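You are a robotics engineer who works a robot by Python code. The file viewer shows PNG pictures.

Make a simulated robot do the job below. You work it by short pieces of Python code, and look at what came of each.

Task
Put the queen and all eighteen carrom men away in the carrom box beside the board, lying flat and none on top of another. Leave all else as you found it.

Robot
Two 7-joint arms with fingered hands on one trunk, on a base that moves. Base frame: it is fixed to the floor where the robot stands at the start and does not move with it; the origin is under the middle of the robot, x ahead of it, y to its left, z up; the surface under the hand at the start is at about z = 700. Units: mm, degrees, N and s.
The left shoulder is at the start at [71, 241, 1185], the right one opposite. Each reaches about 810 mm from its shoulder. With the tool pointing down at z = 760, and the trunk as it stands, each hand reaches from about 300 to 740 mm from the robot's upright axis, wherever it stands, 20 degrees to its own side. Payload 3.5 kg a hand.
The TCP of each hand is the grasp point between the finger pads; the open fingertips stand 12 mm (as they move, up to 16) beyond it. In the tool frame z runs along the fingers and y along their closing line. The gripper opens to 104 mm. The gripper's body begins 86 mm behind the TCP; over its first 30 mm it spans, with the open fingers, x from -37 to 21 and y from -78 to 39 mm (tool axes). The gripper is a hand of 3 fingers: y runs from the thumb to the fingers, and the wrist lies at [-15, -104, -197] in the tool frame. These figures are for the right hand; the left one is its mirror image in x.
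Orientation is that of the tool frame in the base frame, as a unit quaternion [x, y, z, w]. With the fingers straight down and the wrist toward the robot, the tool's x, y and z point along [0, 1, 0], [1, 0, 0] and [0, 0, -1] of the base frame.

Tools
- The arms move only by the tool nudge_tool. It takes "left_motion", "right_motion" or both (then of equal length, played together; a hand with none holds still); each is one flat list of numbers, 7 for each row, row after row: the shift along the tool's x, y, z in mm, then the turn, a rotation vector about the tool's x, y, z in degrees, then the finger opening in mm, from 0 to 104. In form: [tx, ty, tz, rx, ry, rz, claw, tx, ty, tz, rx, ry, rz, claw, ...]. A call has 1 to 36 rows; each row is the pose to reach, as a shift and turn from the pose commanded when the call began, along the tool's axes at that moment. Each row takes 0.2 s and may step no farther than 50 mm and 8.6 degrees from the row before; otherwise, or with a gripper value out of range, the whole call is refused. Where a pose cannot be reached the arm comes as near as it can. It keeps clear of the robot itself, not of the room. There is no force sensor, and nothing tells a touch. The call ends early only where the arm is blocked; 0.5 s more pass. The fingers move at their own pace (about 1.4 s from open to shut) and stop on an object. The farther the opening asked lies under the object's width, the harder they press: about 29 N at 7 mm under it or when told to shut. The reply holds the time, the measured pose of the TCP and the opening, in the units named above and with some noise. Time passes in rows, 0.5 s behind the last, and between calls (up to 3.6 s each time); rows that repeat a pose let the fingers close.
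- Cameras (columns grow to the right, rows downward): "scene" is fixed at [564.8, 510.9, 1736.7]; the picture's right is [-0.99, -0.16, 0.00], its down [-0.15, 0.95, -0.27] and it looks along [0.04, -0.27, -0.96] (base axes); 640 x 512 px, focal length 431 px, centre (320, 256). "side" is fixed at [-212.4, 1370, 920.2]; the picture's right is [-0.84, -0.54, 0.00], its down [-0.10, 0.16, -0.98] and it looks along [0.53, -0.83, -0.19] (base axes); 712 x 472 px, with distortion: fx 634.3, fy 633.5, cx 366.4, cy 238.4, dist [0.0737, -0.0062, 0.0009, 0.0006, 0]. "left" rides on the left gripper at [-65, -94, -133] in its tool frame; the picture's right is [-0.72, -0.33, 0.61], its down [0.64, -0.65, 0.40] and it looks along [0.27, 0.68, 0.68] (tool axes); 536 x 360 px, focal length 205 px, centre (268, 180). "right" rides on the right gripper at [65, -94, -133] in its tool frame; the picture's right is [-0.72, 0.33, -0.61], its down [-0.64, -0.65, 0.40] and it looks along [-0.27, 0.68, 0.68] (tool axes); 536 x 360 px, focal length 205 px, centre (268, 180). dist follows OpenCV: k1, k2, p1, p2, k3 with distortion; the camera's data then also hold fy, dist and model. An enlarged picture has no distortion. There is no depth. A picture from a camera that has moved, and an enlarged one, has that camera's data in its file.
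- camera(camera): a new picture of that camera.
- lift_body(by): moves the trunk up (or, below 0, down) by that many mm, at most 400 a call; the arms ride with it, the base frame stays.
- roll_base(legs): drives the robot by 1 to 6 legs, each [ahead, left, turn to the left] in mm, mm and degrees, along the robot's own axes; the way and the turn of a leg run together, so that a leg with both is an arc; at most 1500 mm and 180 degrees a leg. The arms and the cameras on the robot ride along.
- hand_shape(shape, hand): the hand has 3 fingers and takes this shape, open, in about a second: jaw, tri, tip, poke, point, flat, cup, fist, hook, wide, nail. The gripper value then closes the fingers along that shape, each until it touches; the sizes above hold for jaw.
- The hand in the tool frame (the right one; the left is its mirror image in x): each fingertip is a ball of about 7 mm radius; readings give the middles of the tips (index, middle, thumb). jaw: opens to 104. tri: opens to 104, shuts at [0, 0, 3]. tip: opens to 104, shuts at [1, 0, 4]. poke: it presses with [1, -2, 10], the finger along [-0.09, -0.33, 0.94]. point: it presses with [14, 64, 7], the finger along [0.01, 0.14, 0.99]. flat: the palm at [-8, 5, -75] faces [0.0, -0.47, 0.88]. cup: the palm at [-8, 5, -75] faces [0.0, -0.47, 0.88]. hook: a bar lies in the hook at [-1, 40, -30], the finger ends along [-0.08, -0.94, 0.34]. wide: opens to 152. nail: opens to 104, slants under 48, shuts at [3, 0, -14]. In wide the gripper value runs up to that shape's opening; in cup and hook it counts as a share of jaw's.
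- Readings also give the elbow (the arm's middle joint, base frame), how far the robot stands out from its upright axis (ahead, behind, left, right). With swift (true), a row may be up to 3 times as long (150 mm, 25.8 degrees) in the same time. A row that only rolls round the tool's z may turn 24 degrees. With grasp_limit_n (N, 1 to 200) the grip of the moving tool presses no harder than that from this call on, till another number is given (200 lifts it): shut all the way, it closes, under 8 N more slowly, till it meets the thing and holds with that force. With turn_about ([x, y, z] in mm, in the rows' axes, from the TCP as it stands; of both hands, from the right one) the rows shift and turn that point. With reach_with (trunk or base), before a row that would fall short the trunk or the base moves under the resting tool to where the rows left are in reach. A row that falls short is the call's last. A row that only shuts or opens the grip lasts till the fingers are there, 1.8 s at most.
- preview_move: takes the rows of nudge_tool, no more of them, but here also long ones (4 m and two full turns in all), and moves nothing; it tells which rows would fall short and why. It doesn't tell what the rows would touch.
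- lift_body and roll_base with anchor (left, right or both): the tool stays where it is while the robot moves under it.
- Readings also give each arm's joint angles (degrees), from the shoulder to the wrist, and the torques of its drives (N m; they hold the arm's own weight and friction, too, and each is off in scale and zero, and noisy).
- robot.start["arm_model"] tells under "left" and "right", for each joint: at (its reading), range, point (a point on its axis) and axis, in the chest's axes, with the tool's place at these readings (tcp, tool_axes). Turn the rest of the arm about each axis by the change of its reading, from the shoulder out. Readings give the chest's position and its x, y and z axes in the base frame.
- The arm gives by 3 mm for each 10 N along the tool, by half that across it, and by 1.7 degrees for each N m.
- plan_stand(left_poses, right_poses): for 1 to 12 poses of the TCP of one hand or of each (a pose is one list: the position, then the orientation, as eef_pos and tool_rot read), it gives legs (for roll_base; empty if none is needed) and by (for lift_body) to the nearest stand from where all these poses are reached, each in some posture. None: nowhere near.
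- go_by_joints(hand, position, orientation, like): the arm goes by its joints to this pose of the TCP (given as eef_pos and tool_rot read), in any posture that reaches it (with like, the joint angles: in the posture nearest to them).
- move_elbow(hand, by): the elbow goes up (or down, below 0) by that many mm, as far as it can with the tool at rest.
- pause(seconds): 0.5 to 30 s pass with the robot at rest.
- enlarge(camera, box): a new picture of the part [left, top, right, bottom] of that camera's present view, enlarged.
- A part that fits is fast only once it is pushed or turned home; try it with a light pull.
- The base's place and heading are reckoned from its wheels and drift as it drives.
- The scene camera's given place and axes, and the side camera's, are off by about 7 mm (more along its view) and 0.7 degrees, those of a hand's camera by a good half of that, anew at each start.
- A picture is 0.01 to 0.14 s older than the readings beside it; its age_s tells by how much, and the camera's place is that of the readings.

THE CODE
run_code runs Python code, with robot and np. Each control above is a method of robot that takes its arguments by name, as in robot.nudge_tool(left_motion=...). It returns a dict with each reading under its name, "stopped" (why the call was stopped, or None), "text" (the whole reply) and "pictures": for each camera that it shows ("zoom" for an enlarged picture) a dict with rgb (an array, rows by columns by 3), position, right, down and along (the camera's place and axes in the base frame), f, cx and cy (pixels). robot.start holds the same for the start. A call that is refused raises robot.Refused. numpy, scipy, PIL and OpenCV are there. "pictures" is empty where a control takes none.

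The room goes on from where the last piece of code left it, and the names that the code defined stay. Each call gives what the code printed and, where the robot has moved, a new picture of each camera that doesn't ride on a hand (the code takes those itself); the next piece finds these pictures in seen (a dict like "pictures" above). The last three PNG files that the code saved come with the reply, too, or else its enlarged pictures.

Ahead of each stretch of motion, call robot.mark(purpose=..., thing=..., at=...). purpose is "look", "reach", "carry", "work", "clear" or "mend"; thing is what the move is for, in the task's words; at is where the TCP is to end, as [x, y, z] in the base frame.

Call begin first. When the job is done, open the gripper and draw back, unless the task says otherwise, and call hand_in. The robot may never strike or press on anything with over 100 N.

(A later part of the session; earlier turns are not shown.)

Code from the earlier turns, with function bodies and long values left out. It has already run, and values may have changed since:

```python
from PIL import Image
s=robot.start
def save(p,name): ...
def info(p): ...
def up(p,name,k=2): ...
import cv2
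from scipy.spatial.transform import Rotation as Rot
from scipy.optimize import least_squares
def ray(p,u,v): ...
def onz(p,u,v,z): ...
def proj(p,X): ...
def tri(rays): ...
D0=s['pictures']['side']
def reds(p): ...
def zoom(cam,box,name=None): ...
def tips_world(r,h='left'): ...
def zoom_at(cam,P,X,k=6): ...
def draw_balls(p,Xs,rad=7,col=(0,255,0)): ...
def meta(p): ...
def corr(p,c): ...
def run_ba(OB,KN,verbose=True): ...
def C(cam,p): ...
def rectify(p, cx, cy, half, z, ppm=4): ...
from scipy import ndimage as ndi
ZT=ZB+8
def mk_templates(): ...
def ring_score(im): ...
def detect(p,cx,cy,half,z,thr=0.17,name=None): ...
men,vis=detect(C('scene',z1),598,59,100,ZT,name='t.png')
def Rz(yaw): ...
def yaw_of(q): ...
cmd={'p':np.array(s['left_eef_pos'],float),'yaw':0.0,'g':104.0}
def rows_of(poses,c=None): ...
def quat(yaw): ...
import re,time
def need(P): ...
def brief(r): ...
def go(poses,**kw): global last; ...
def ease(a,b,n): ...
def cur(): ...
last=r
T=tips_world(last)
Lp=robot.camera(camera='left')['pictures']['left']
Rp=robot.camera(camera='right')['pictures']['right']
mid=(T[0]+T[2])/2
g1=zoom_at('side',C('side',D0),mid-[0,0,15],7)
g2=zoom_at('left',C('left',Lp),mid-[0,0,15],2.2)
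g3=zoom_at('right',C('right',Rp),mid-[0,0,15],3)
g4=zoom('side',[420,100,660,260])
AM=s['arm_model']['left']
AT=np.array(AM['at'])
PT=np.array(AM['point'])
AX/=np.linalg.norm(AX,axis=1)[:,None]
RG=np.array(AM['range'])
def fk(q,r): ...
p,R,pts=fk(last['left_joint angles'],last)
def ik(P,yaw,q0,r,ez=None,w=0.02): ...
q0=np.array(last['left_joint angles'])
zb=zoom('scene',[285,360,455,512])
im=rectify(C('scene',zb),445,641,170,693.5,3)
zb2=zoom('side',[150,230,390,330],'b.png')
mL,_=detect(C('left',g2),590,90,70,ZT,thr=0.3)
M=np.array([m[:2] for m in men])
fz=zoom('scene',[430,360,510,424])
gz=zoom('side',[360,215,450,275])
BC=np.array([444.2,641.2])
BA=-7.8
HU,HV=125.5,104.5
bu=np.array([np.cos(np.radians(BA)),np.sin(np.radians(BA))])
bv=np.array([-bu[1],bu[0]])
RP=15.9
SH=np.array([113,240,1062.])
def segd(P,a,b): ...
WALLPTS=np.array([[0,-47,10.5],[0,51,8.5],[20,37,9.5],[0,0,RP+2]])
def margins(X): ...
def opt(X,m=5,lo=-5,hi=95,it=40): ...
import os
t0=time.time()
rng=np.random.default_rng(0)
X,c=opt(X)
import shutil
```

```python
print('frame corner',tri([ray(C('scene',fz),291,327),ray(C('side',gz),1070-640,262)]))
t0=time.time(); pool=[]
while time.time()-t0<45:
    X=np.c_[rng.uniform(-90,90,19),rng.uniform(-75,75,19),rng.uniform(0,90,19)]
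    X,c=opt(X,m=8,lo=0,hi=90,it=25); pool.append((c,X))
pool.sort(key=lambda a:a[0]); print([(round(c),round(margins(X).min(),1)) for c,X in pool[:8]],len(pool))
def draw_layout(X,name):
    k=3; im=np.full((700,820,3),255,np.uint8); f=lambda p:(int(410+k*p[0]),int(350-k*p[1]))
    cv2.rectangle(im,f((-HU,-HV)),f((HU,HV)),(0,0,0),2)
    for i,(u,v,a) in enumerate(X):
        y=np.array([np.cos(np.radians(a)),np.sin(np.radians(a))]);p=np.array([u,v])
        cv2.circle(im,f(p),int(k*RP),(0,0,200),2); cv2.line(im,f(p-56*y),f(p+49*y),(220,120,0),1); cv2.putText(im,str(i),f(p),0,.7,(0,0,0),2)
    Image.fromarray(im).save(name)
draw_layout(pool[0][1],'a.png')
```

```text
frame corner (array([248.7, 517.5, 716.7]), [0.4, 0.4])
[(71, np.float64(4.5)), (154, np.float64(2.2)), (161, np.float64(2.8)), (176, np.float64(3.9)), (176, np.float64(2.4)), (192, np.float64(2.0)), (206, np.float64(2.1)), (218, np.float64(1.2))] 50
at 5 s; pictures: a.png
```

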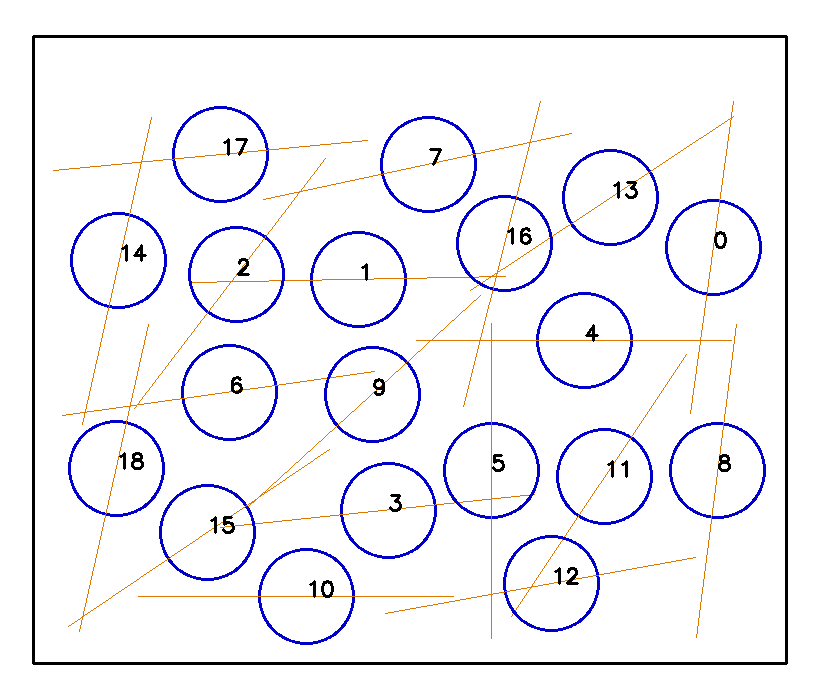

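```python
cmd.update(p=np.array([569.,131.,740.]),yaw=22.,g=42.)
OFF=np.array([-1.6,-0.4,0])
def tcp_for(xy,yaw): return (np.array([*xy[:2],0.])-Rz(yaw)@OFF)[:2]
tg=tcp_for((573.8,119.0),22); out=Rz(22)[:2,0]
robot.mark(purpose='reach',thing='carrom man',at=[*tg.tolist(),693])
r=robot.move_elbow(hand='left',by=65); brief(r)
poses=[(*(tg+out*d),z,22,42) for d,z in [(12.5,724),(13,707),(12.5,698),(8,695.8),(3.5,695.5),(0.5,695),(0,693)]]
r=go(poses); brief(r); print(tg, r['left_joint torques'])
T=tips_world(r); mid=(T[0]+T[2])/2
Lp=robot.camera(camera='left')['pictures']['left']
g1=zoom_at('side',C('side',D0),mid,7); g2=zoom_at('left',C('left',Lp),mid,2.6); g3=zoom_at('right',C('right',Rp),mid,3)
Image.fromarray(draw_balls(C('side',g1),T)).save('a.png')
Image.fromarray(cv2.resize(np.hstack([draw_balls(C('left',g2),T),draw_balls(C('right',g3),T)]),None,fx=1.5,fy=1.5)).save('b.png')
```

```text
t 6.5 stop None pos [568.5, 131.1, 740.0] yaw 21.9 open 41.6 tips [[-0.9, 27.5, -14.0], [8.4, -4.1, -47.4], [-2.3, -29.4, -14.8]] elbow [316.8, 328.1, 853.3] chest [93.6, -0.4, 1066.7]
t 8.3 stop None pos [573.6, 120.3, 693.5] yaw 21.8 open 41.6 tips [[-0.9, 27.5, -14.0], [8.4, -4.1, -47.4], [-2.3, -29.4, -14.8]] elbow [304.7, 317.1, 840.5] chest [93.7, -0.3, 1066.7]
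[573.6 120.6] [11.06, -0.29, 4.45, 3.33, -0.63, 0.25, 0.04]
at 8 s; pictures: scene, side, a.png, b.png
```

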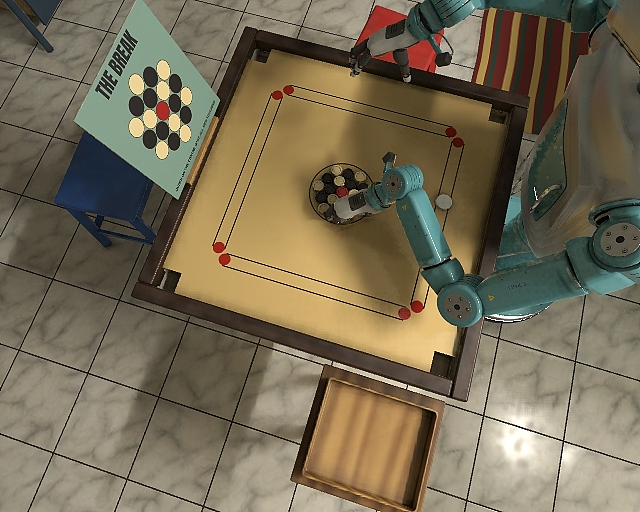

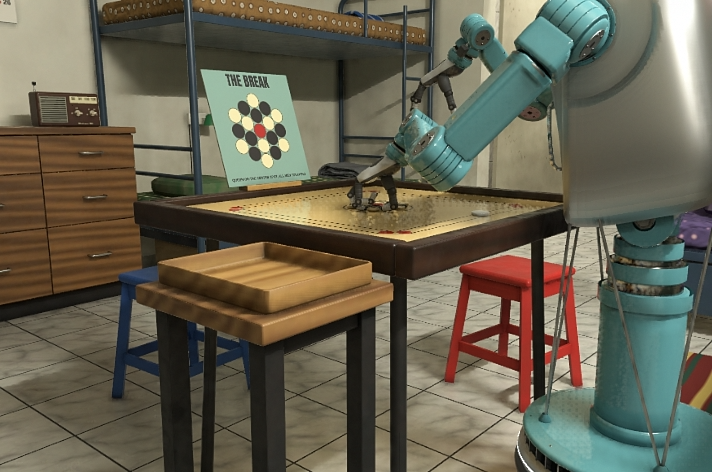

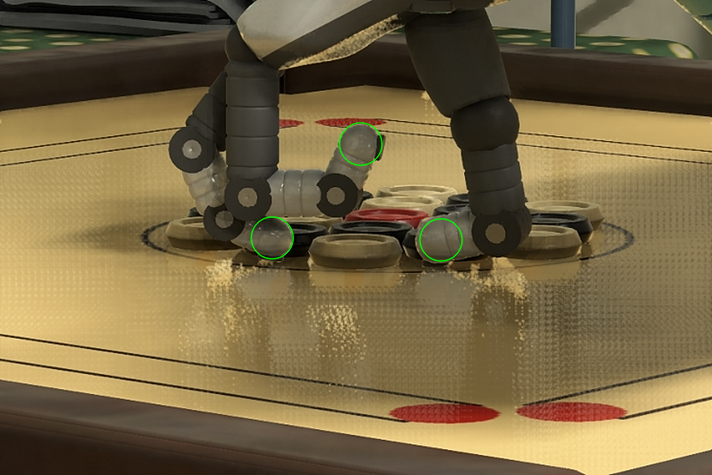

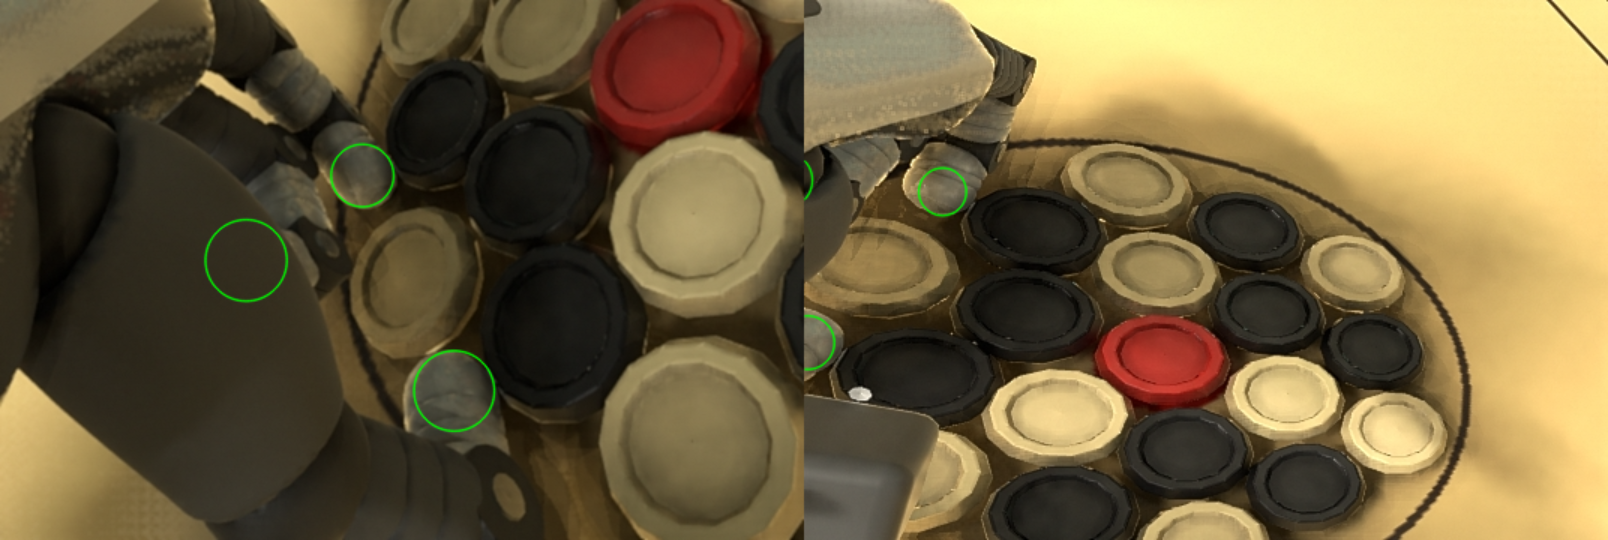

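```python
def draw_disc(p,im,c,z,rad,col=(0,255,255)):
    th=np.linspace(0,2*np.pi,60); X=np.c_[c[0]+rad*np.cos(th),c[1]+rad*np.sin(th),np.full(60,z)]
    cv2.polylines(im,[(proj(p,X)*16).astype(np.int32)],True,col,1,cv2.LINE_AA,4); return im
g1=zoom_at('side',C('side',D0),mid-[0,0,5],14); save(g1,'a.png')
g2=zoom_at('left',C('left',Lp),mid,4); p=C('left',g2); im=draw_balls(p,T); draw_disc(p,im,mid,ZT,10); draw_disc(p,im,mid,ZT-4,15.9)
Image.fromarray(cv2.resize(im,None,fx=2,fy=2)).save('b.png')
print(mid,detect(p,mid[0],mid[1],30,ZT,thr=.3)[0])
```

```text
[573.3 118.5 707.9] [(np.float64(572.1174652741829), np.float64(117.51994476525981), 'w', 0.4059580862522125)]
at 8 s; pictures: a.png, b.png
```

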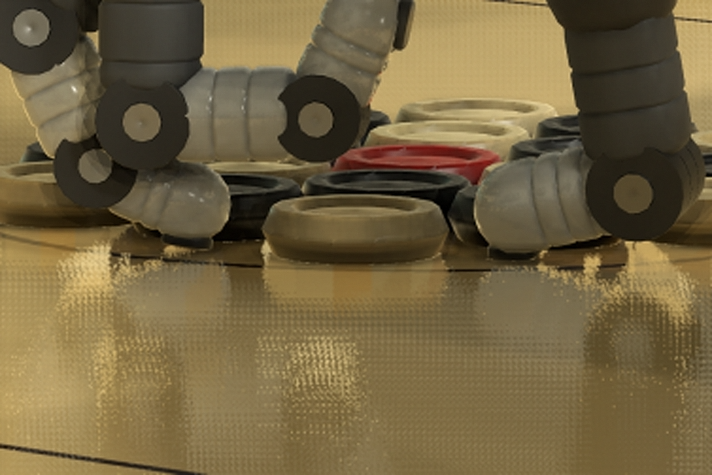

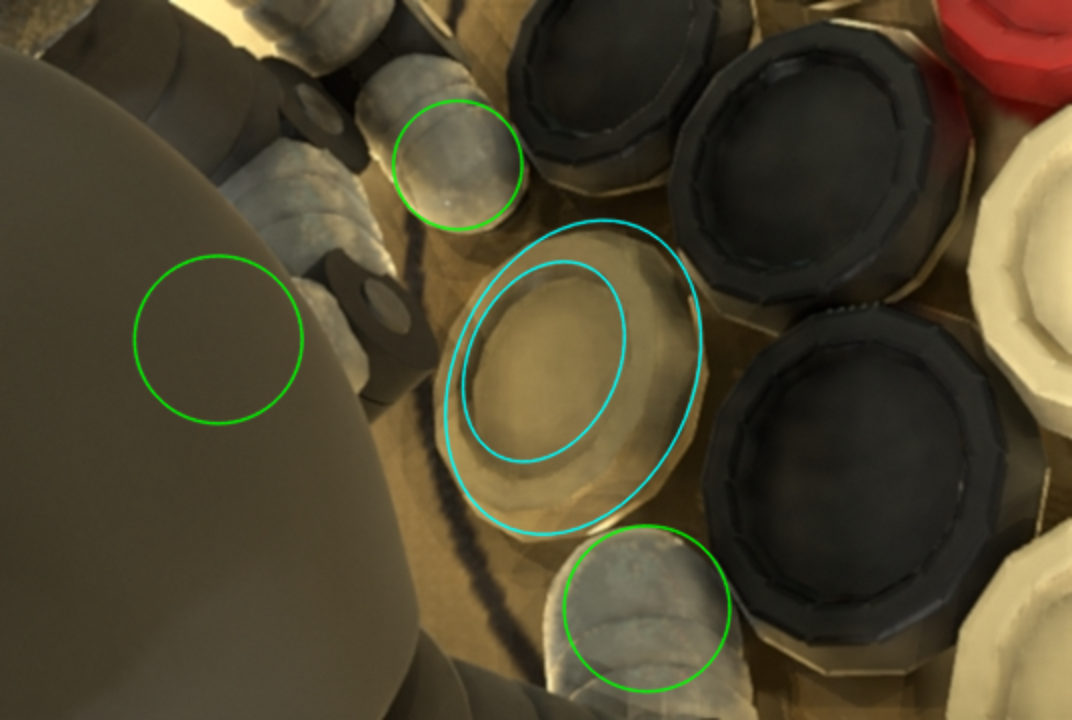

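```python
x,y=cmd['p'][:2]
r=go([(x,y,693,22,0)],grasp_limit_n=5); brief(r)
robot.mark(purpose='carry',thing='carrom man',at=[float(x),float(y),735])
r=go([(x,y,701,22,0),(x,y,709,22,0),(x,y,719,22,0),(x-1,y+3,735,22,0)]); brief(r)
def handshots(r,name='a.png'):
    T=tips_world(r); mid=(T[0]+T[2])/2
    Lp=robot.camera(camera='left')['pictures']['left']
    g1=zoom_at('side',C('side',D0),mid-[0,0,5],10); g2=zoom_at('left',C('left',Lp),mid,3.5); p=C('left',g2); im=draw_balls(p,T); draw_disc(p,im,mid,mid[2],10); draw_disc(p,im,mid,mid[2]-4,15.9)
    Image.fromarray(np.hstack([g1['rgb'][:472],cv2.resize(im,(703,472))])).save(name)
handshots(r)
```

```text
t 9.8 stop None pos [573.4, 120.3, 693.5] yaw 21.8 open 25.5 tips [[-2.5, 18.7, -14.1], [9.1, -3.8, -51.7], [-1.2, -21.6, -14.9]] elbow [304.7, 317.1, 840.5] chest [93.7, -0.3, 1066.7]
t 11.0 stop None pos [571.8, 123.0, 735.7] yaw 21.8 open 24.9 tips [[-3.2, 20.0, -13.3], [9.1, -3.9, -56.1], [-1.5, -20.8, -14.8]] elbow [319.4, 320.7, 855.2] chest [93.4, -0.3, 1067.4]
at 11 s; pictures: scene, side, a.png
```

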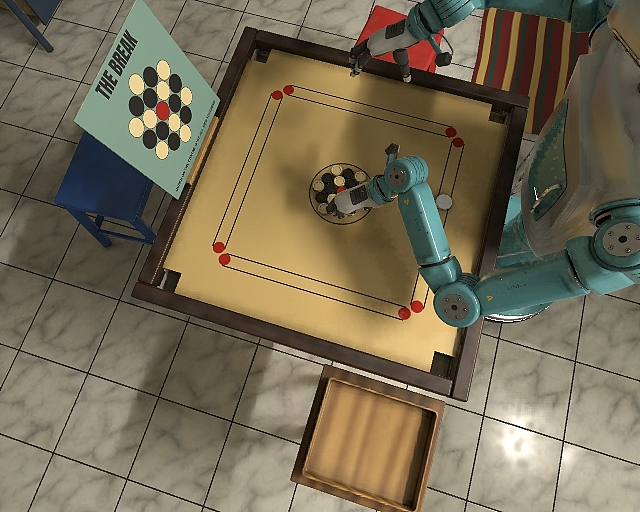

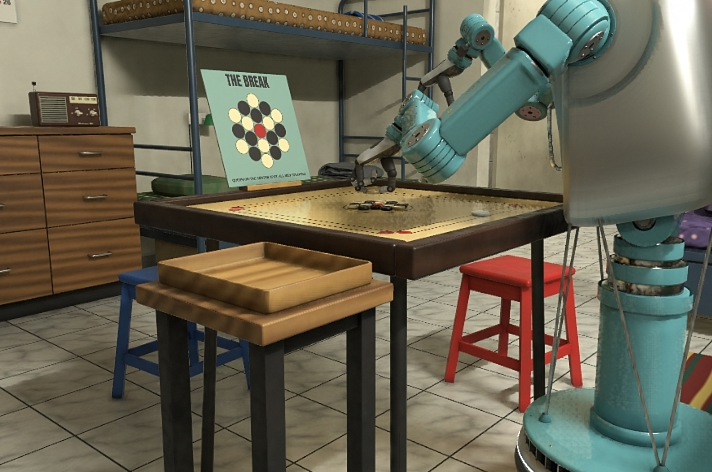

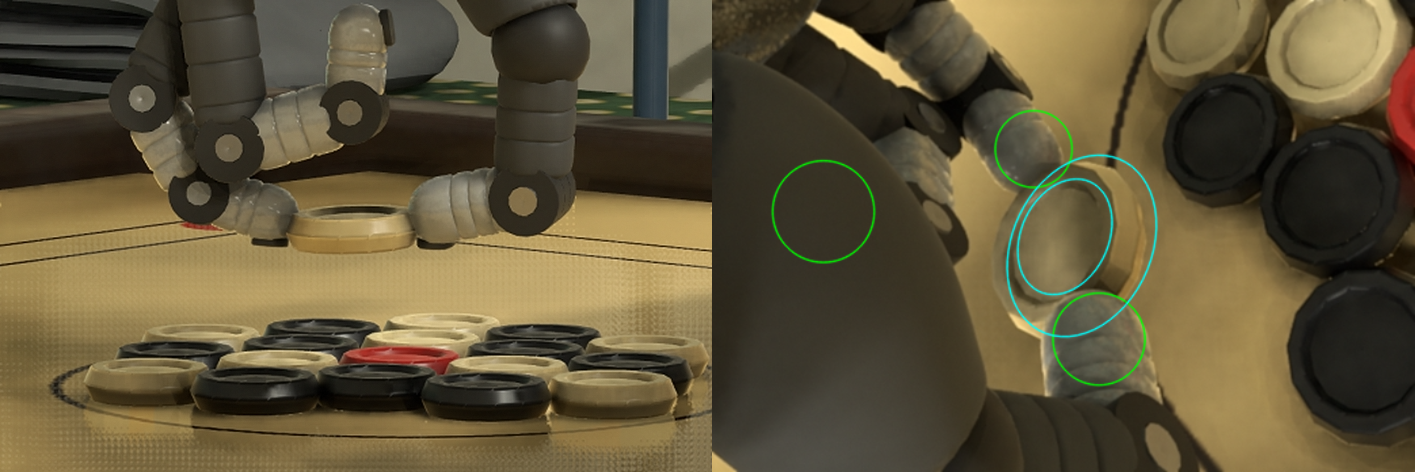

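```python
o,d=ray(C('side',zb2),336,172); cxy=BC+123*bu-102*bv; t=((cxy-o[:2])@d[:2])/(d[:2]@d[:2]); print('floor corner',o+t*d,cxy)
o,d=ray(C('side',zb2),336,124); cxy=BC+128*bu-107*bv; t=((cxy-o[:2])@d[:2])/(d[:2]@d[:2]); print('rim corner',o+t*d,cxy)
def cost(X,m=8): return 0.5*(np.minimum(margins(X)-m,0)**2).sum()
def hop(X,c,T_):
    t0=time.time()
    while time.time()-t0<T_:
        Y=X.copy(); i=rng.integers(19); row=Y[i].copy(); Z=np.delete(Y,i,0); best=None
        for _ in range(250):
            rr=np.array([rng.uniform(-105,105),rng.uniform(-85,80),rng.uniform(0,90)])
            if np.min(np.linalg.norm(Z[:,:2]-rr[:2],axis=1))<26: continue
            for j in rng.choice(19,3,replace=False):
                W=np.insert(Z,j,rr,0); cc=cost(W)
                if best is None or cc<best[0]: best=(cc,W)
        if best is None: continue
        W,cc=opt(best[1],m=8,lo=0,hi=90,it=15)
        if cc<c: X,c=W,cc
    return X,c
XB,cB=hop(pool[0][1],pool[0][0],50); print(cB,margins(XB).min())
draw_layout(XB,'a.png')
```

```text
floor corner [552.9 524.1 664.8] [552.2 523.5]
rim corner [557.  518.3 693.2] [556.5 517.8]
21.38923351162254 5.78438324153219
at 11 s; pictures: a.png
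```

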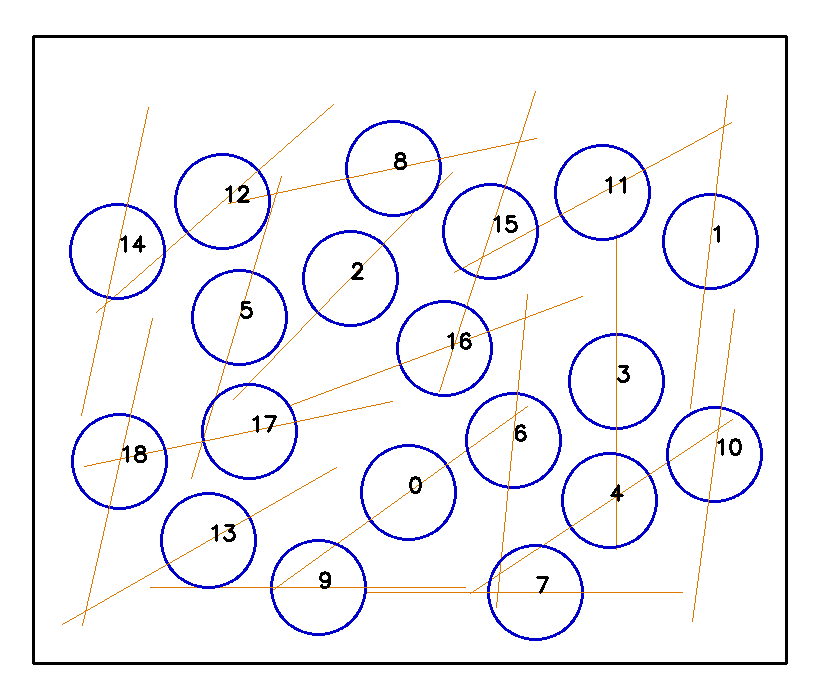

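```python
def opt2(X,m=7,w=0.012):
    n=len(X)
    f=lambda z:np.r_[np.minimum(margins(z.reshape(n,3))-m,0),w*(z.reshape(n,3)[:,2]-42)]
    lb=np.tile([-110,-90,0],n);ub=np.tile([110,90,90],n)
    return least_squares(f,np.clip(X.ravel(),lb+1e-3,ub-1e-3),bounds=(lb,ub),max_nfev=80).x.reshape(n,3)
XS=opt2(XB); print(margins(XS).min()); draw_layout(XS,'a.png')
def slot(k,X=None):
    u,v,a=(XS if X is None else X)[k]; return BC+u*bu+v*bv, a+BA
def fillet(pts,cuts):
    pts=[np.array(p,float) for p in pts]; out=[pts[0]]
    for i in range(1,len(pts)-1):
        a,b,c=pts[i-1:i+2]; ci,co=cuts[i-1]
        p0=b+(a-b)/np.linalg.norm(a-b)*ci; p1=b+(c-b)/np.linalg.norm(c-b)*co
        for t in np.linspace(0,1,40): out.append((1-t)**2*p0+2*t*(1-t)*b+t*t*p1)
    out.append(pts[-1]); P=np.array(out); S=np.r_[0,np.cumsum(np.linalg.norm(np.diff(P,axis=0),axis=1))]
    ss=np.linspace(0,S[-1],int(S[-1]/0.5)+2); return np.stack([np.interp(ss,S,P[:,k]) for k in range(3)],1),ss
def timed(P,ss,y0,y1,g,sa,sb,vlim,acc=520):
    ds=ss[1]-ss[0]; w=np.clip((ss-sa)/(sb-sa),0,1); w=0.55*w+0.45*(3*w*w-2*w**3); yaw=y0+(y1-y0)*w
    d1=np.gradient(ndi.gaussian_filter1d(P,4,axis=0,mode='nearest'),ds,axis=0); d1/=np.linalg.norm(d1,axis=1)[:,None]
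    kap=np.linalg.norm(np.gradient(d1,ds,axis=0),axis=1)+1e-6
    v=np.minimum(np.minimum(243,vlim),np.sqrt(700/kap)); v=np.minimum(v,41/(abs(np.gradient(yaw,ds))+1e-9))
    v[0]=min(v[0],25); v[-1]=6
    for i in range(1,len(v)): v[i]=min(v[i],np.sqrt(v[i-1]**2+2*acc*ds))
    for i in range(len(v)-2,-1,-1): v[i]=min(v[i],np.sqrt(v[i+1]**2+2*acc*ds))
    t=np.r_[0,np.cumsum(ds*2/(v[1:]+v[:-1]))]; n=int(np.ceil(t[-1]/0.2)); tt=np.arange(1,n+1)*t[-1]/n
    return [(*[float(np.interp(k,t,P[:,j])) for j in range(3)],float(np.interp(k,t,yaw)),g) for k in tt]
ZH=752; ZF=657.0; ZG=693.0; GO=40
HOLD=np.array([-0.8,-0.5,0])
def carry_path(c,xy,yaw,zend):
    a=np.array(c[:3]); e=np.array([*xy,0.])-Rz(yaw)@HOLD; e[2]=zend
    up_=ZH-a[2]
    P,ss=fillet([a,[a[0],a[1],ZH],[e[0],e[1],ZH],e],[(max(up_-18,up_*0.6),110),(70,ZH-703)])
    vl=np.full(len(ss),243.)
    if a[2]<700: vl=np.minimum(vl,40+7*np.maximum(ss-14,0))
    vl=np.minimum(vl,18+4.2*(ss[-1]-ss))
    return timed(P,ss,c[3],yaw,0,min(30,up_),ss[-1]-(725-zend),vl)
def ok(poses,c=None):
    t=robot.preview_move(left_motion=rows_of(poses,c))['text']; return t.startswith('every row is in reach'),t
for k in range(19):
    xy,yaw=slot(k); ps=carry_path(cur(),xy,yaw,ZF); g,t=ok(ps); print(k,xy,round(yaw),len(ps),g,'' if g else t[:250])
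print(np.array(carry_path(cur(),*slot(0),ZF)))
```

```text
6.6811913664280596
0 [437.9 594.5] 34 16 True 
1 [549.2 666.1] 72 17 True 
2 [427.  668.8] 34 18 True 
3 [510.  622.9] 78 16 True 
4 [503.2 583.3] 30 16 True 
5 [389.6 658.8] 68 18 True 
6 [474.  608.4] 77 16 True 
7 [475.5 556.2] -8 15 True 
8 [446.3 702.4] 4 18 True 
9 [404.5 566.3] -5 16 True 
10 [539.8 595.7] 75 16 True 
11 [514.1 682.4] 28 18 True 
12 [388.6 697.6] 35 18 True 
13 [369.3 586.1] 21 16 True 
14 [351.7 686.1] 70 18 True 
15 [475.7 677.2] 60 18 True 
16 [454.3 641.5] 11 17 True 
17 [387.7 620.2] 5 17 True 
18 [343.6 615.2] 68 17 True 
[[571.7 126.5 744.9  22.    0. ]
 [565.1 149.9 749.4  22.3   0. ]
 [553.2 191.4 751.6  23.1   0. ]
 [540.3 236.8 752.   24.2   0. ]
 [527.3 282.3 752.   25.5   0. ]
 [514.3 327.7 752.   26.9   0. ]
 [501.3 373.2 752.   28.3   0. ]
 [488.4 418.6 752.   29.8   0. ]
 [475.4 464.1 752.   31.1   0. ]
 [462.4 509.5 752.   32.4   0. ]
 [449.5 554.8 749.6  33.4   0. ]
 [440.4 586.6 732.1  34.1   0. ]
 [437.9 595.5 699.4  34.2   0. ]
 [437.9 595.5 673.6  34.2   0. ]
 [437.9 595.5 661.9  34.2   0. ]
 [437.9 595.5 657.   34.2   0. ]]
at 11 s; pictures: scene, side, a.png
```

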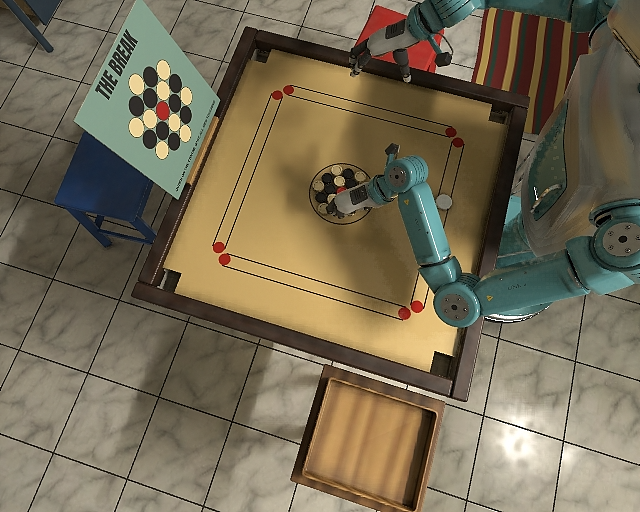

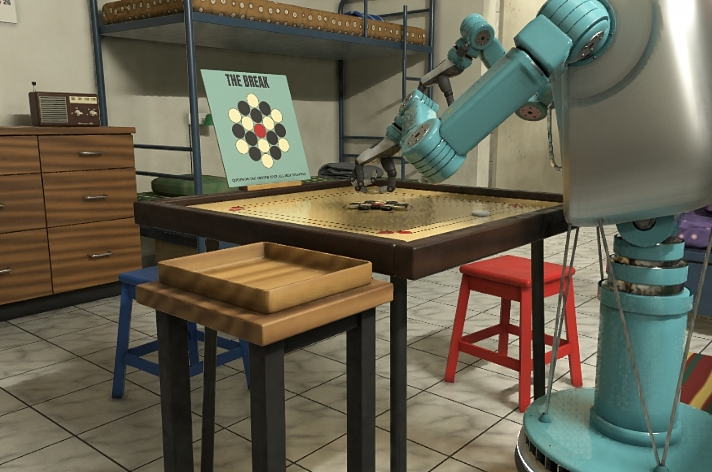

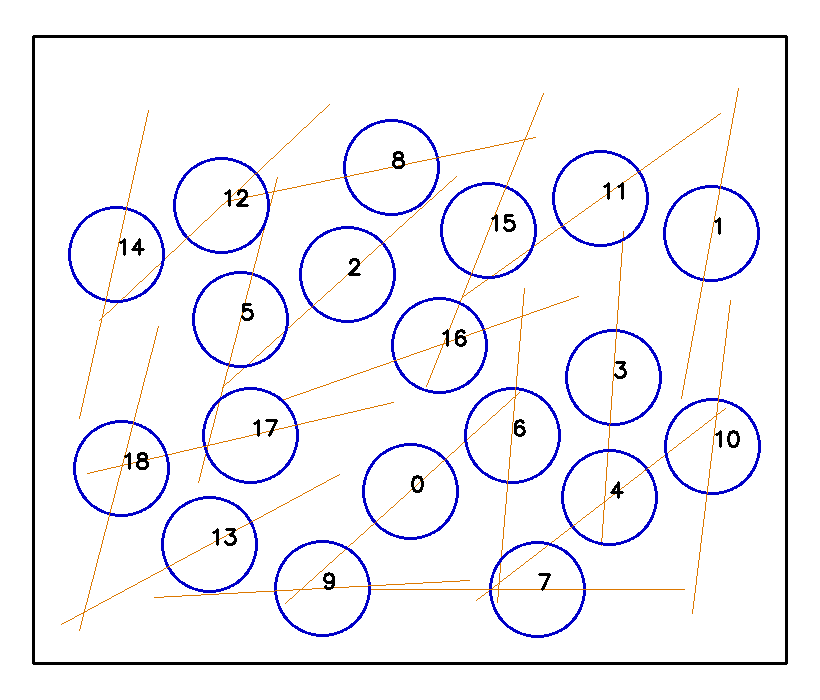

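```python
def carry_path(c,xy,yaw,zend):
    a=np.array(c[:3]); e=np.array([*xy,0.])-Rz(yaw)@HOLD; e[2]=zend
    up_=ZH-a[2]
    P,ss=fillet([a,[a[0],a[1],ZH],[e[0],e[1],ZH],e],[(max(up_-18,up_*0.6),110),(70,ZH-708)])
    vl=np.full(len(ss),243.)
    if a[2]<700: vl=np.minimum(vl,40+7*np.maximum(ss-14,0))
    vl=np.minimum(vl,12+2.6*(ss[-1]-ss))
    return timed(P,ss,c[3],yaw,0,min(30,up_),ss[-1]-(730-zend),vl)
xy,yaw=slot(0); ps=carry_path(cur(),xy,yaw,657.5); print(np.array(ps)[-7:])
robot.mark(purpose='carry',thing='carrom man',at=list(ps[-1][:3]))
r=go(ps); brief(r); print(r['left_joint torques'])
handshots(r)
```

```text
[[440.7 585.4 735.5  34.1   0. ]
 [437.9 595.5 707.9  34.2   0. ]
 [437.9 595.5 686.2  34.2   0. ]
 [437.9 595.5 673.1  34.2   0. ]
 [437.9 595.5 665.1  34.2   0. ]
 [437.9 595.5 660.3  34.2   0. ]
 [437.9 595.5 657.5  34.2   0. ]]
t 14.9 stop None pos [436.5, 596.7, 658.9] yaw 34.1 open 24.3 tips [[-2.7, 19.1, -14.1], [8.6, -3.2, -56.9], [-1.6, -22.0, -14.1]] elbow [132.6, 539.6, 1041.3] chest [94.6, -0.0, 1070.6]
[5.14, 11.77, 5.33, -0.48, -0.14, -0.02, -0.03]
at 15 s; pictures: scene, side, a.png
```

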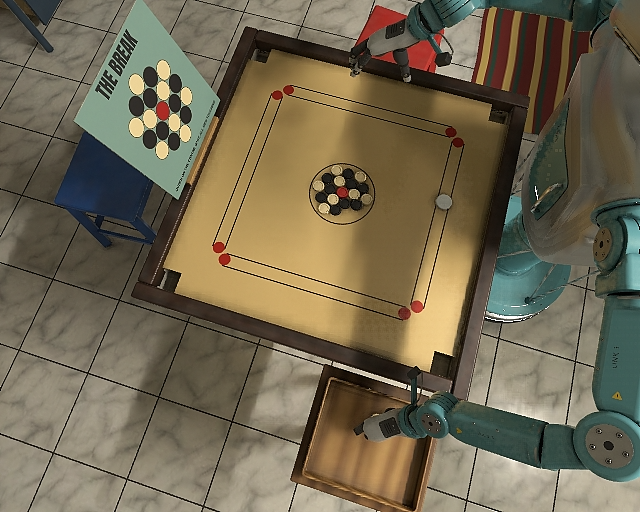

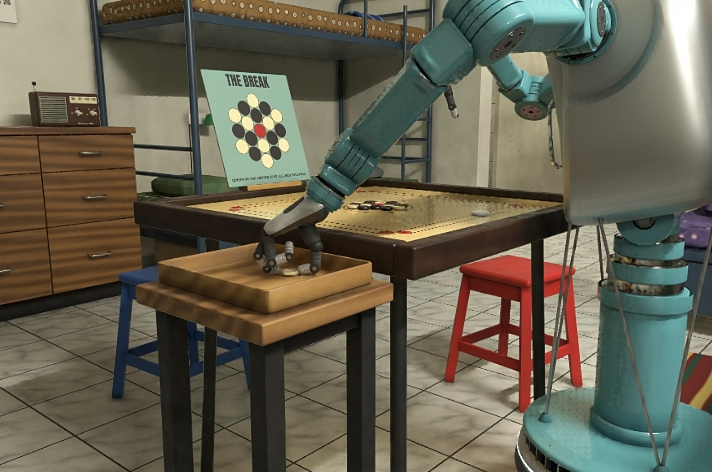

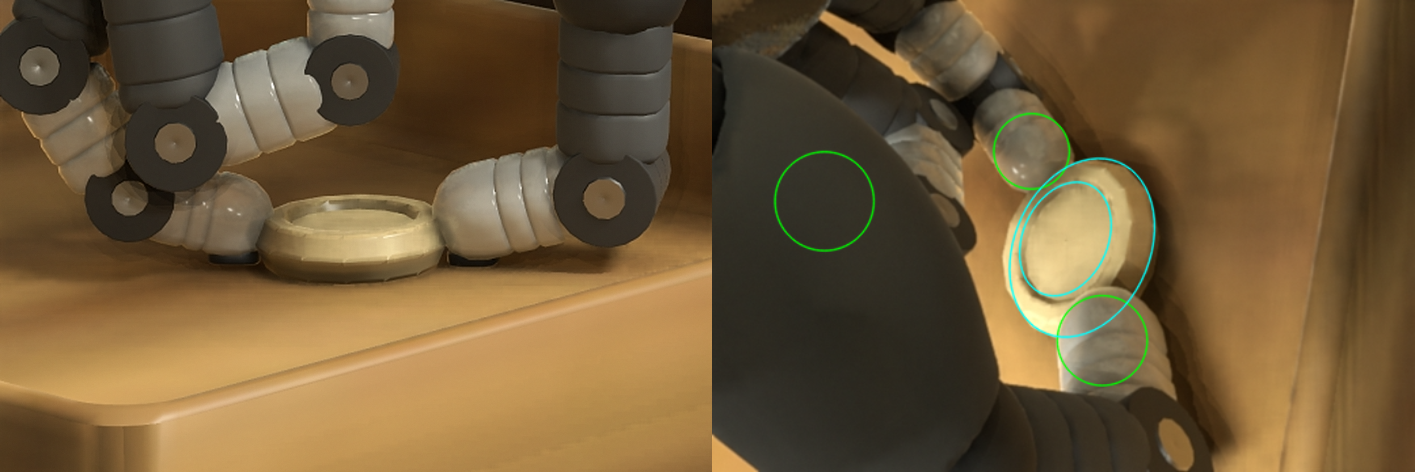

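```python
robot.mark(purpose='clear',thing='carrom man',at=[float(v) for v in cmd['p']])
r=go([(*cmd['p'],cmd['yaw'],GO)]); brief(r); print(r['left_joint angles'])
def look_board(name=None,half=125):
    p=zoom('scene',[282,144,402,240]); return detect(C('scene',p),597,55,half,ZT,thr=0.33,name=name)
def look_box(name=None):
    p=zoom('scene',[285,368,465,512]); d,vis=detect(C('scene',p),*BC,150,672,thr=0.28,name=name); return d,vis
CAPS=[((-0.8,-27.5),(-0.8,-30),8.3),((-0.8,-36),(-0.8,-46.5),10),((-0.3,26.5),(-0.3,42),8)]
def foot(c,yaw):
    R=Rz(yaw)[:2,:2]; return [(c+R@np.array(a),c+R@np.array(b),r) for a,b,r in CAPS]
def clearance(Q,c,yaw):
    if len(Q)==0: return 99
    return min((segd(Q,a,b)-r-RP).min() for a,b,r in foot(c,yaw))
def simulate(M,i,yaw,sg,d0):
    Q=M.copy(); ex=Rz(yaw)[:2,0]*sg
    for d in np.linspace(d0,0,int(d0/1.5)+2):
        F=foot(M[i]+ex*d,yaw)
        for it in range(12):
            mv=0
            for a,b,r in F:
                e=b-a; t=np.clip((Q-a)@e/(e@e),0,1); n=Q-a-t[:,None]*e; L=np.linalg.norm(n,axis=1); pen=np.maximum(r-0.8+RP-L,0); Q+=n/L[:,None]*pen[:,None]; mv=max(mv,pen.max())
            D=Q[:,None]-Q[None]; L=np.linalg.norm(D,axis=2)+np.eye(len(Q))*99; pen=np.maximum(31.2-L,0); Q+=(D/L[...,None]*pen[...,None]*0.55).sum(1); mv=max(mv,pen.max())
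            if mv<0.15: break
    return Q
def reach_margin(c,yaw):
    W=c+Rz(yaw)[:2,:2]@np.array([15,-104]); return 572-np.hypot(np.linalg.norm(W-SH[:2]),SH[2]-890)
def candidates(M,yprev,ynext,ylo=-50,yhi=62):
    out=[]
    for i in range(len(M)):
        Q=np.delete(M,i,0)
        for yaw in range(ylo,yhi+1,4):
            if reach_margin(M[i],yaw)<8: continue
            base=0.012*(abs(yaw-yprev)+abs(yaw-ynext))+0.03*abs(yaw-5)
            cl=clearance(Q,M[i],yaw)
            if cl>=2.5: out.append((base-0.25*min(cl,8),i,yaw,0,0.,cl)); continue
            for sg in (1,-1):
                ex=Rz(yaw)[:2,0]*sg
                for d in np.arange(2,30,1.5):
                    if clearance(Q,M[i]+ex*d,yaw)>=2.5:
                        if clearance(M[i:i+1],M[i]+ex*d,yaw)>1: out.append((base+1+0.5*d,i,yaw,sg,float(d),cl))
                        break
    out.sort(); res=[]
    for c in out[:25]:
        if c[3]:
            Q=simulate(M,c[1],c[2],c[3],c[4]); dm=np.linalg.norm(Q-M,axis=1)
            res.append((c[0]+4*dm[c[1]]+0.02*dm.sum(),*c[1:],dm[c[1]],dm.sum()))
        else: res.append((*c,0,0))
    res.sort(); return res
men,vis=look_board('a.png'); M=np.array([m[:2] for m in men]); print(len(M))
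cs=candidates(M,cmd['yaw'],slot(1)[1])
for c in cs[:8]: print(np.array(c))
```

```text
t 16.4 stop None pos [436.5, 596.6, 658.7] yaw 34.1 open 44.5 tips [[-1.7, 30.3, -13.7], [9.7, -4.1, -48.6], [-1.1, -29.1, -14.9]] elbow [132.6, 539.6, 1041.3] chest [94.6, 0.1, 1070.5]
[10.6, 89.0, -37.2, 94.0, 32.3, -29.4, 82.9]
18
[ 8.2  5.  22.  -1.   9.5 -5.8  0.  60.8]
[ 9.   5.  18.  -1.  11.  -7.8  0.  63.1]
[ 9.   5.  26.  -1.  11.  -7.6  0.  62.4]
[ 9.9  5.  30.  -1.  12.5 -9.7  0.  68.5]
[ 10.4  14.  -38.   -1.    9.5  -6.3   0.   58.1]
[ 10.7   5.   14.   -1.   14.  -10.1   0.   73.6]
[ 10.9  14.  -34.   -1.   11.   -7.8   0.   58.3]
[ 11.6  14.  -30.   -1.   12.5  -9.8   0.   65.2]
at 16 s; pictures: scene, side, a.png
```

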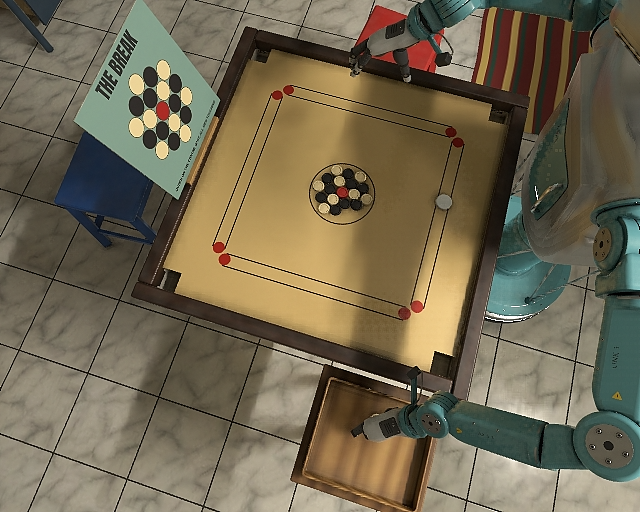

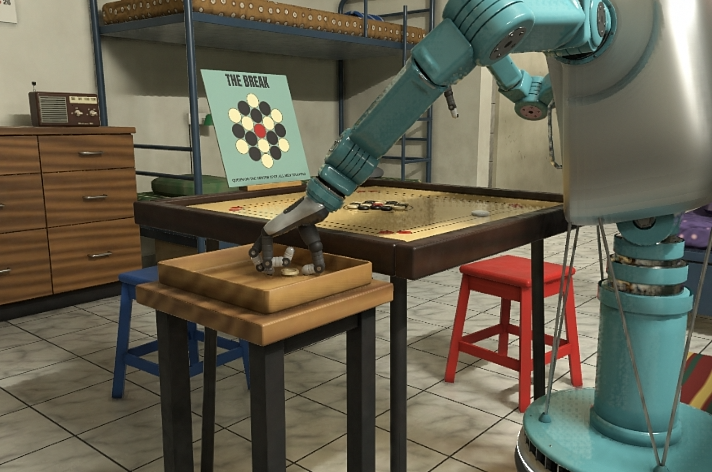

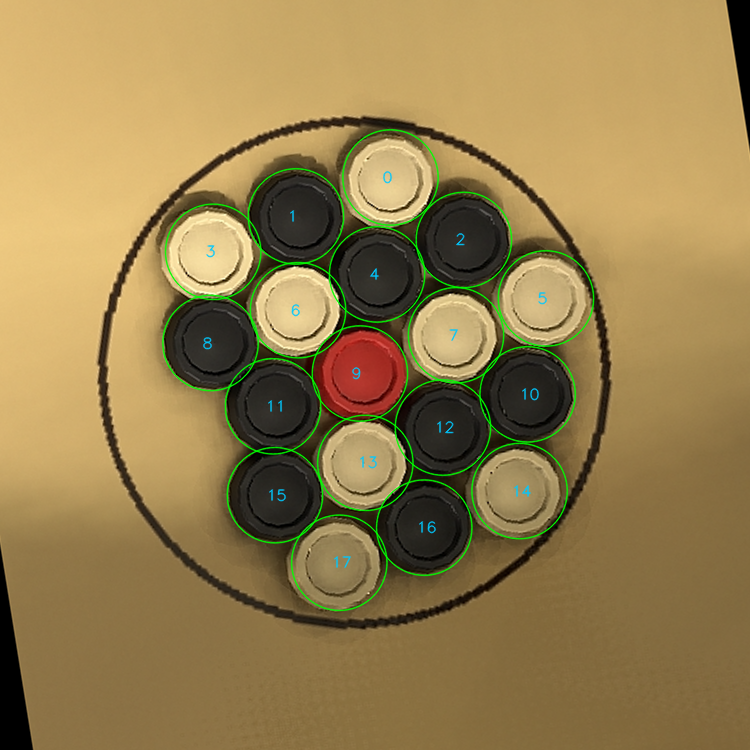

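```python
RP=15.3
def candidates(M,yprev,ynext,ylo=-50,yhi=62,need=3.5):
    out=[]
    for i in range(len(M)):
        Q=np.delete(M,i,0)
        for yaw in range(ylo,yhi+1,4):
            if reach_margin(M[i],yaw)<8: continue
            base=0.012*(abs(yaw-yprev)+abs(yaw-ynext))+0.03*abs(yaw-8)
            cl=clearance(Q,M[i],yaw)
            if cl>=need:
                if rh_gap([(*M[i],z,yaw,0) for z in (693,720,740)])>22: out.append((base-0.25*min(cl,8),i,yaw,0,0.,cl))
                continue
            for sg in (1,-1):
                ex=Rz(yaw)[:2,0]*sg
                for d in np.arange(2,30,1.5):
                    if clearance(Q,M[i]+ex*d,yaw)>=need:
                        if clearance(M[i:i+1],M[i]+ex*d,yaw)>1 and rh_gap([(*(M[i]+ex*d),z,yaw,0) for z in (693,720,740)])>22: out.append((base+1+0.5*d,i,yaw,sg,float(d),cl))
                        break
    out.sort(); res=[]
    for c in out[:25]:
        if c[3]:
            Q=simulate(M,c[1],c[2],c[3],c[4]); dm=np.linalg.norm(Q-M,axis=1)
            res.append((c[0]+4*dm[c[1]]+0.02*dm.sum(),*c[1:],dm[c[1]],dm.sum()))
        else: res.append((*c,0,0))
    res.sort(); return res
def simulate(M,i,yaw,sg,d0):
    Q=M.copy(); ex=Rz(yaw)[:2,0]*sg
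    for d in np.linspace(d0,0,int(d0/1.5)+2):
        F=foot(M[i]+ex*d,yaw)
        for it in range(12):
            mv=0
            for a,b,r in F:
                e=b-a; t=np.clip((Q-a)@e/(e@e),0,1); n=Q-a-t[:,None]*e; L=np.linalg.norm(n,axis=1); pen=np.maximum(r-0.8+RP-L,0); Q+=n/L[:,None]*pen[:,None]; mv=max(mv,pen.max())
            D=Q[:,None]-Q[None]; L=np.linalg.norm(D,axis=2)+np.eye(len(Q))*99; pen=np.maximum(29.6-L,0); Q+=(D/L[...,None]*pen[...,None]*0.55).sum(1); mv=max(mv,pen.max())
            if mv<0.15: break
    return Q
RH=np.array([[608,-130,920,10],[610,-147,919,10],[491,-135,921,11],[610,-135,960,14],[500,-135,970,16],[575,-137,1010,28],[510,-140,1040,35],[456,-70,1056,32],[446,-150,1120,55]],float)
LH=np.array([[-65,-94,-133,30],[15,-104,-197,55],[0,0,-105,32],[5,-55,-140,42],[-35,-100,-160,20]],float)
def rh_gap(poses):
    g=1e9
    for x,y,z,yaw,_ in poses:
        P=np.array([x,y,z])+LH[:,:3]@Rz(yaw).T
        g=min(g,(np.linalg.norm(P[:,None]-RH[None,:,:3],axis=2)-LH[:,3:]-RH[:,3]).min())
    return g
BIAS=np.array([-0.9,-0.4])
def reach_path(c,xy,yaw,sg,d):
    a=np.array(c[:3]); tg=tcp_for(np.array(xy)+BIAS,yaw); ex=Rz(yaw)[:2,0]*sg; s0=tg+ex*d
    ze=698.0 if sg else ZG
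    dirn=(s0-a[:2])/np.linalg.norm(s0-a[:2]); m=s0-dirn*170
    P,ss=fillet([a,[a[0],a[1],ZH],[*m,ZH],[*s0,742],[*s0,ze]],[(ZH-705,70),(60,60),(60,742-718)])
    vl=np.minimum(243,35+5*ss); vl=np.minimum(vl,(22 if sg else 12)+2.6*(ss[-1]-ss))
    ps=timed(P,ss,c[3],yaw,GO,730-a[2],ss[-1]-45,vl)
    if sg:
        n=max(1,int(round((d-0.5)/4.6)))
        for k in range(1,n+1): ps.append((*(tg+ex*(d-(d-0.5)*k/n)),695.6 if k<n else 695.0,yaw,GO))
        ps.append((*tg,ZG,yaw,GO))
    return [tuple(float(v) for v in p) for p in ps]
def carry_path(c,xy,yaw,zend):
    a=np.array(c[:3]); e=np.array([*xy,0.])-Rz(yaw)@HOLD; e[2]=zend
    dirn=(e[:2]-a[:2])/np.linalg.norm(e[:2]-a[:2]); m=a[:2]+dirn*170
    P,ss=fillet([a,[a[0],a[1],740],[*m,ZH],[e[0],e[1],ZH],e],[(740-714,70),(60,60),(70,ZH-708)])
    vl=np.minimum(243,40+7*np.maximum(ss-14,0))
    vl=np.minimum(vl,12+2.6*(ss[-1]-ss))
    return timed(P,ss,c[3],yaw,0,35,ss[-1]-(730-zend),vl)
cs=candidates(M,cmd['yaw'],slot(1)[1])
for c in cs[:4]: print(np.array(c))
c=cs[0]; ps=reach_path(cur(),M[c[1]],*c[2:5]); print(np.array(ps)); print(ok(ps),rh_gap(ps))
```

```text
[ 7.4  5.  22.  -1.   9.5 -5.2  0.  25.8]
[ 8.2  5.  26.  -1.  11.  -7.   0.  26.3]
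[ 9.   5.  18.  -1.  12.5 -7.2  0.  28.8]
[ 9.8  5.  14.  -1.  14.  -9.5  0.  36.5]
[[437.9 595.5 668.9  34.2  40. ]
 [437.9 595.5 697.1  34.2  40. ]
 [440.2 588.  731.1  34.2  40. ]
 [449.7 557.2 749.2  33.7  40. ]
 [463.8 511.6 752.   32.9  40. ]
 [478.  465.7 752.   32.   40. ]
 [492.2 419.9 752.   31.   40. ]
 [506.3 374.  752.   30.   40. ]
 [520.5 328.2 752.   28.8  40. ]
 [534.7 282.3 752.   27.7  40. ]
 [548.9 236.5 752.   26.5  40. ]
 [563.  190.6 751.9  25.4  40. ]
 [577.2 144.8 750.9  24.4  40. ]
 [591.4  99.  748.7  23.5  40. ]
 [605.5  53.2 745.9  22.7  40. ]
 [617.8  13.6 740.3  22.1  40. ]
 [624.1  -7.  727.3  22.   40. ]
 [624.9  -9.6 712.4  22.   40. ]
 [624.9  -9.6 703.2  22.   40. ]
 [624.9  -9.6 698.   22.   40. ]
 [623.3  -5.4 695.6  22.   40. ]
 [621.6  -1.2 695.   22.   40. ]
 [621.4  -0.7 693.   22.   40. ]]
(True, 'every row is in reach\nleft fingertips at the last pose, as now bent (base frame): [[650.0, 9.0, 707.0], [615.0, 6.0, 741.0], [595.0, -13.0, 708.0]]') 39.9668155798242
at 16 s; pictures: scene, side
```

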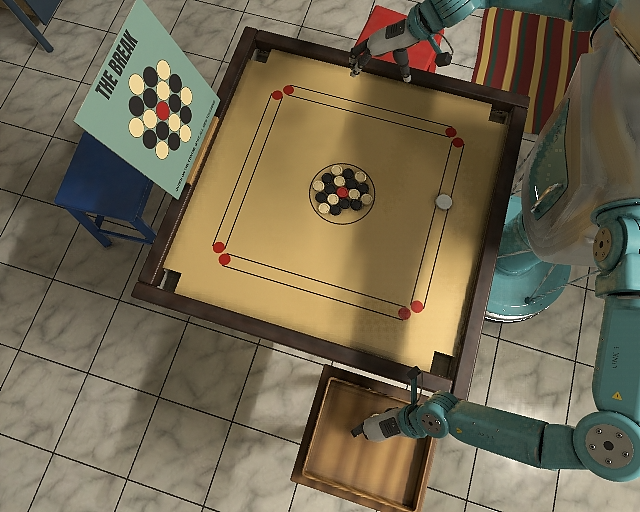

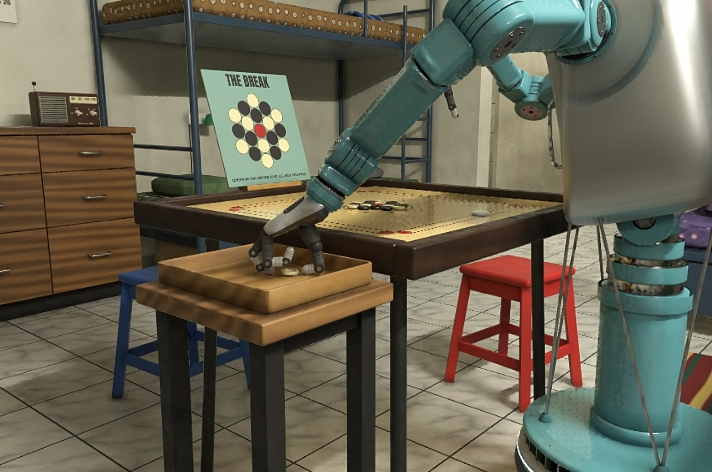

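```python
def centring(r,name=None):
    Rm=Rot.from_quat(r['left_tool_rot']).as_matrix(); mid=np.array(r['left_eef_pos'])+Rm@np.array([OFF[0],OFF[1],-14.4])
    Lp=robot.camera(camera='left')['pictures']['left']; g2=zoom_at('left',C('left',Lp),mid,3.5); p=C('left',g2)
    d,_=detect(p,mid[0],mid[1],30,ZT,thr=.22); off=None
    if d:
        k=min(d,key=lambda m:np.hypot(m[0]-mid[0],m[1]-mid[1])); off=(Rm.T@np.array([k[0]-mid[0],k[1]-mid[1],0]))[:2]
    im=np.ascontiguousarray(p['rgb']).copy(); draw_disc(p,im,mid,ZT,9.7); draw_disc(p,im,mid,ZT-4,15.2)
    if name:
        g1=zoom_at('side',C('side',D0),mid-[0,0,5],10)
        Image.fromarray(np.hstack([g1['rgb'][:472],cv2.resize(im,(703,472))])).save(name)
    return off,im
robot.mark(purpose='reach',thing='carrom man',at=list(ps[-1][:3]))
r=go(ps); brief(r); print(r['left_joint angles']); print(centring(r,'a.png')[0])
d,vis=look_box('b.png'); print(d,slot(0))
```

```text
t 21.3 stop None pos [621.0, -2.3, 693.8] yaw 22.0 open 40.5 tips [[-1.1, 26.7, -13.8], [8.8, -4.3, -47.6], [-0.9, -27.8, -14.5]] elbow [370.9, 211.3, 904.0] chest [94.4, 1.3, 1069.3]
[71.7, -0.5, -73.3, 67.5, 15.9, -87.3, 85.3]
[ 1.4 -1.5]
[(np.float64(436.06948214719694), np.float64(593.462485643228), 'w', 0.46304604411125183)] (array([437.9, 594.5]), np.float64(34.199999999988))
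at 21 s; pictures: scene, side, a.png, b.png
```

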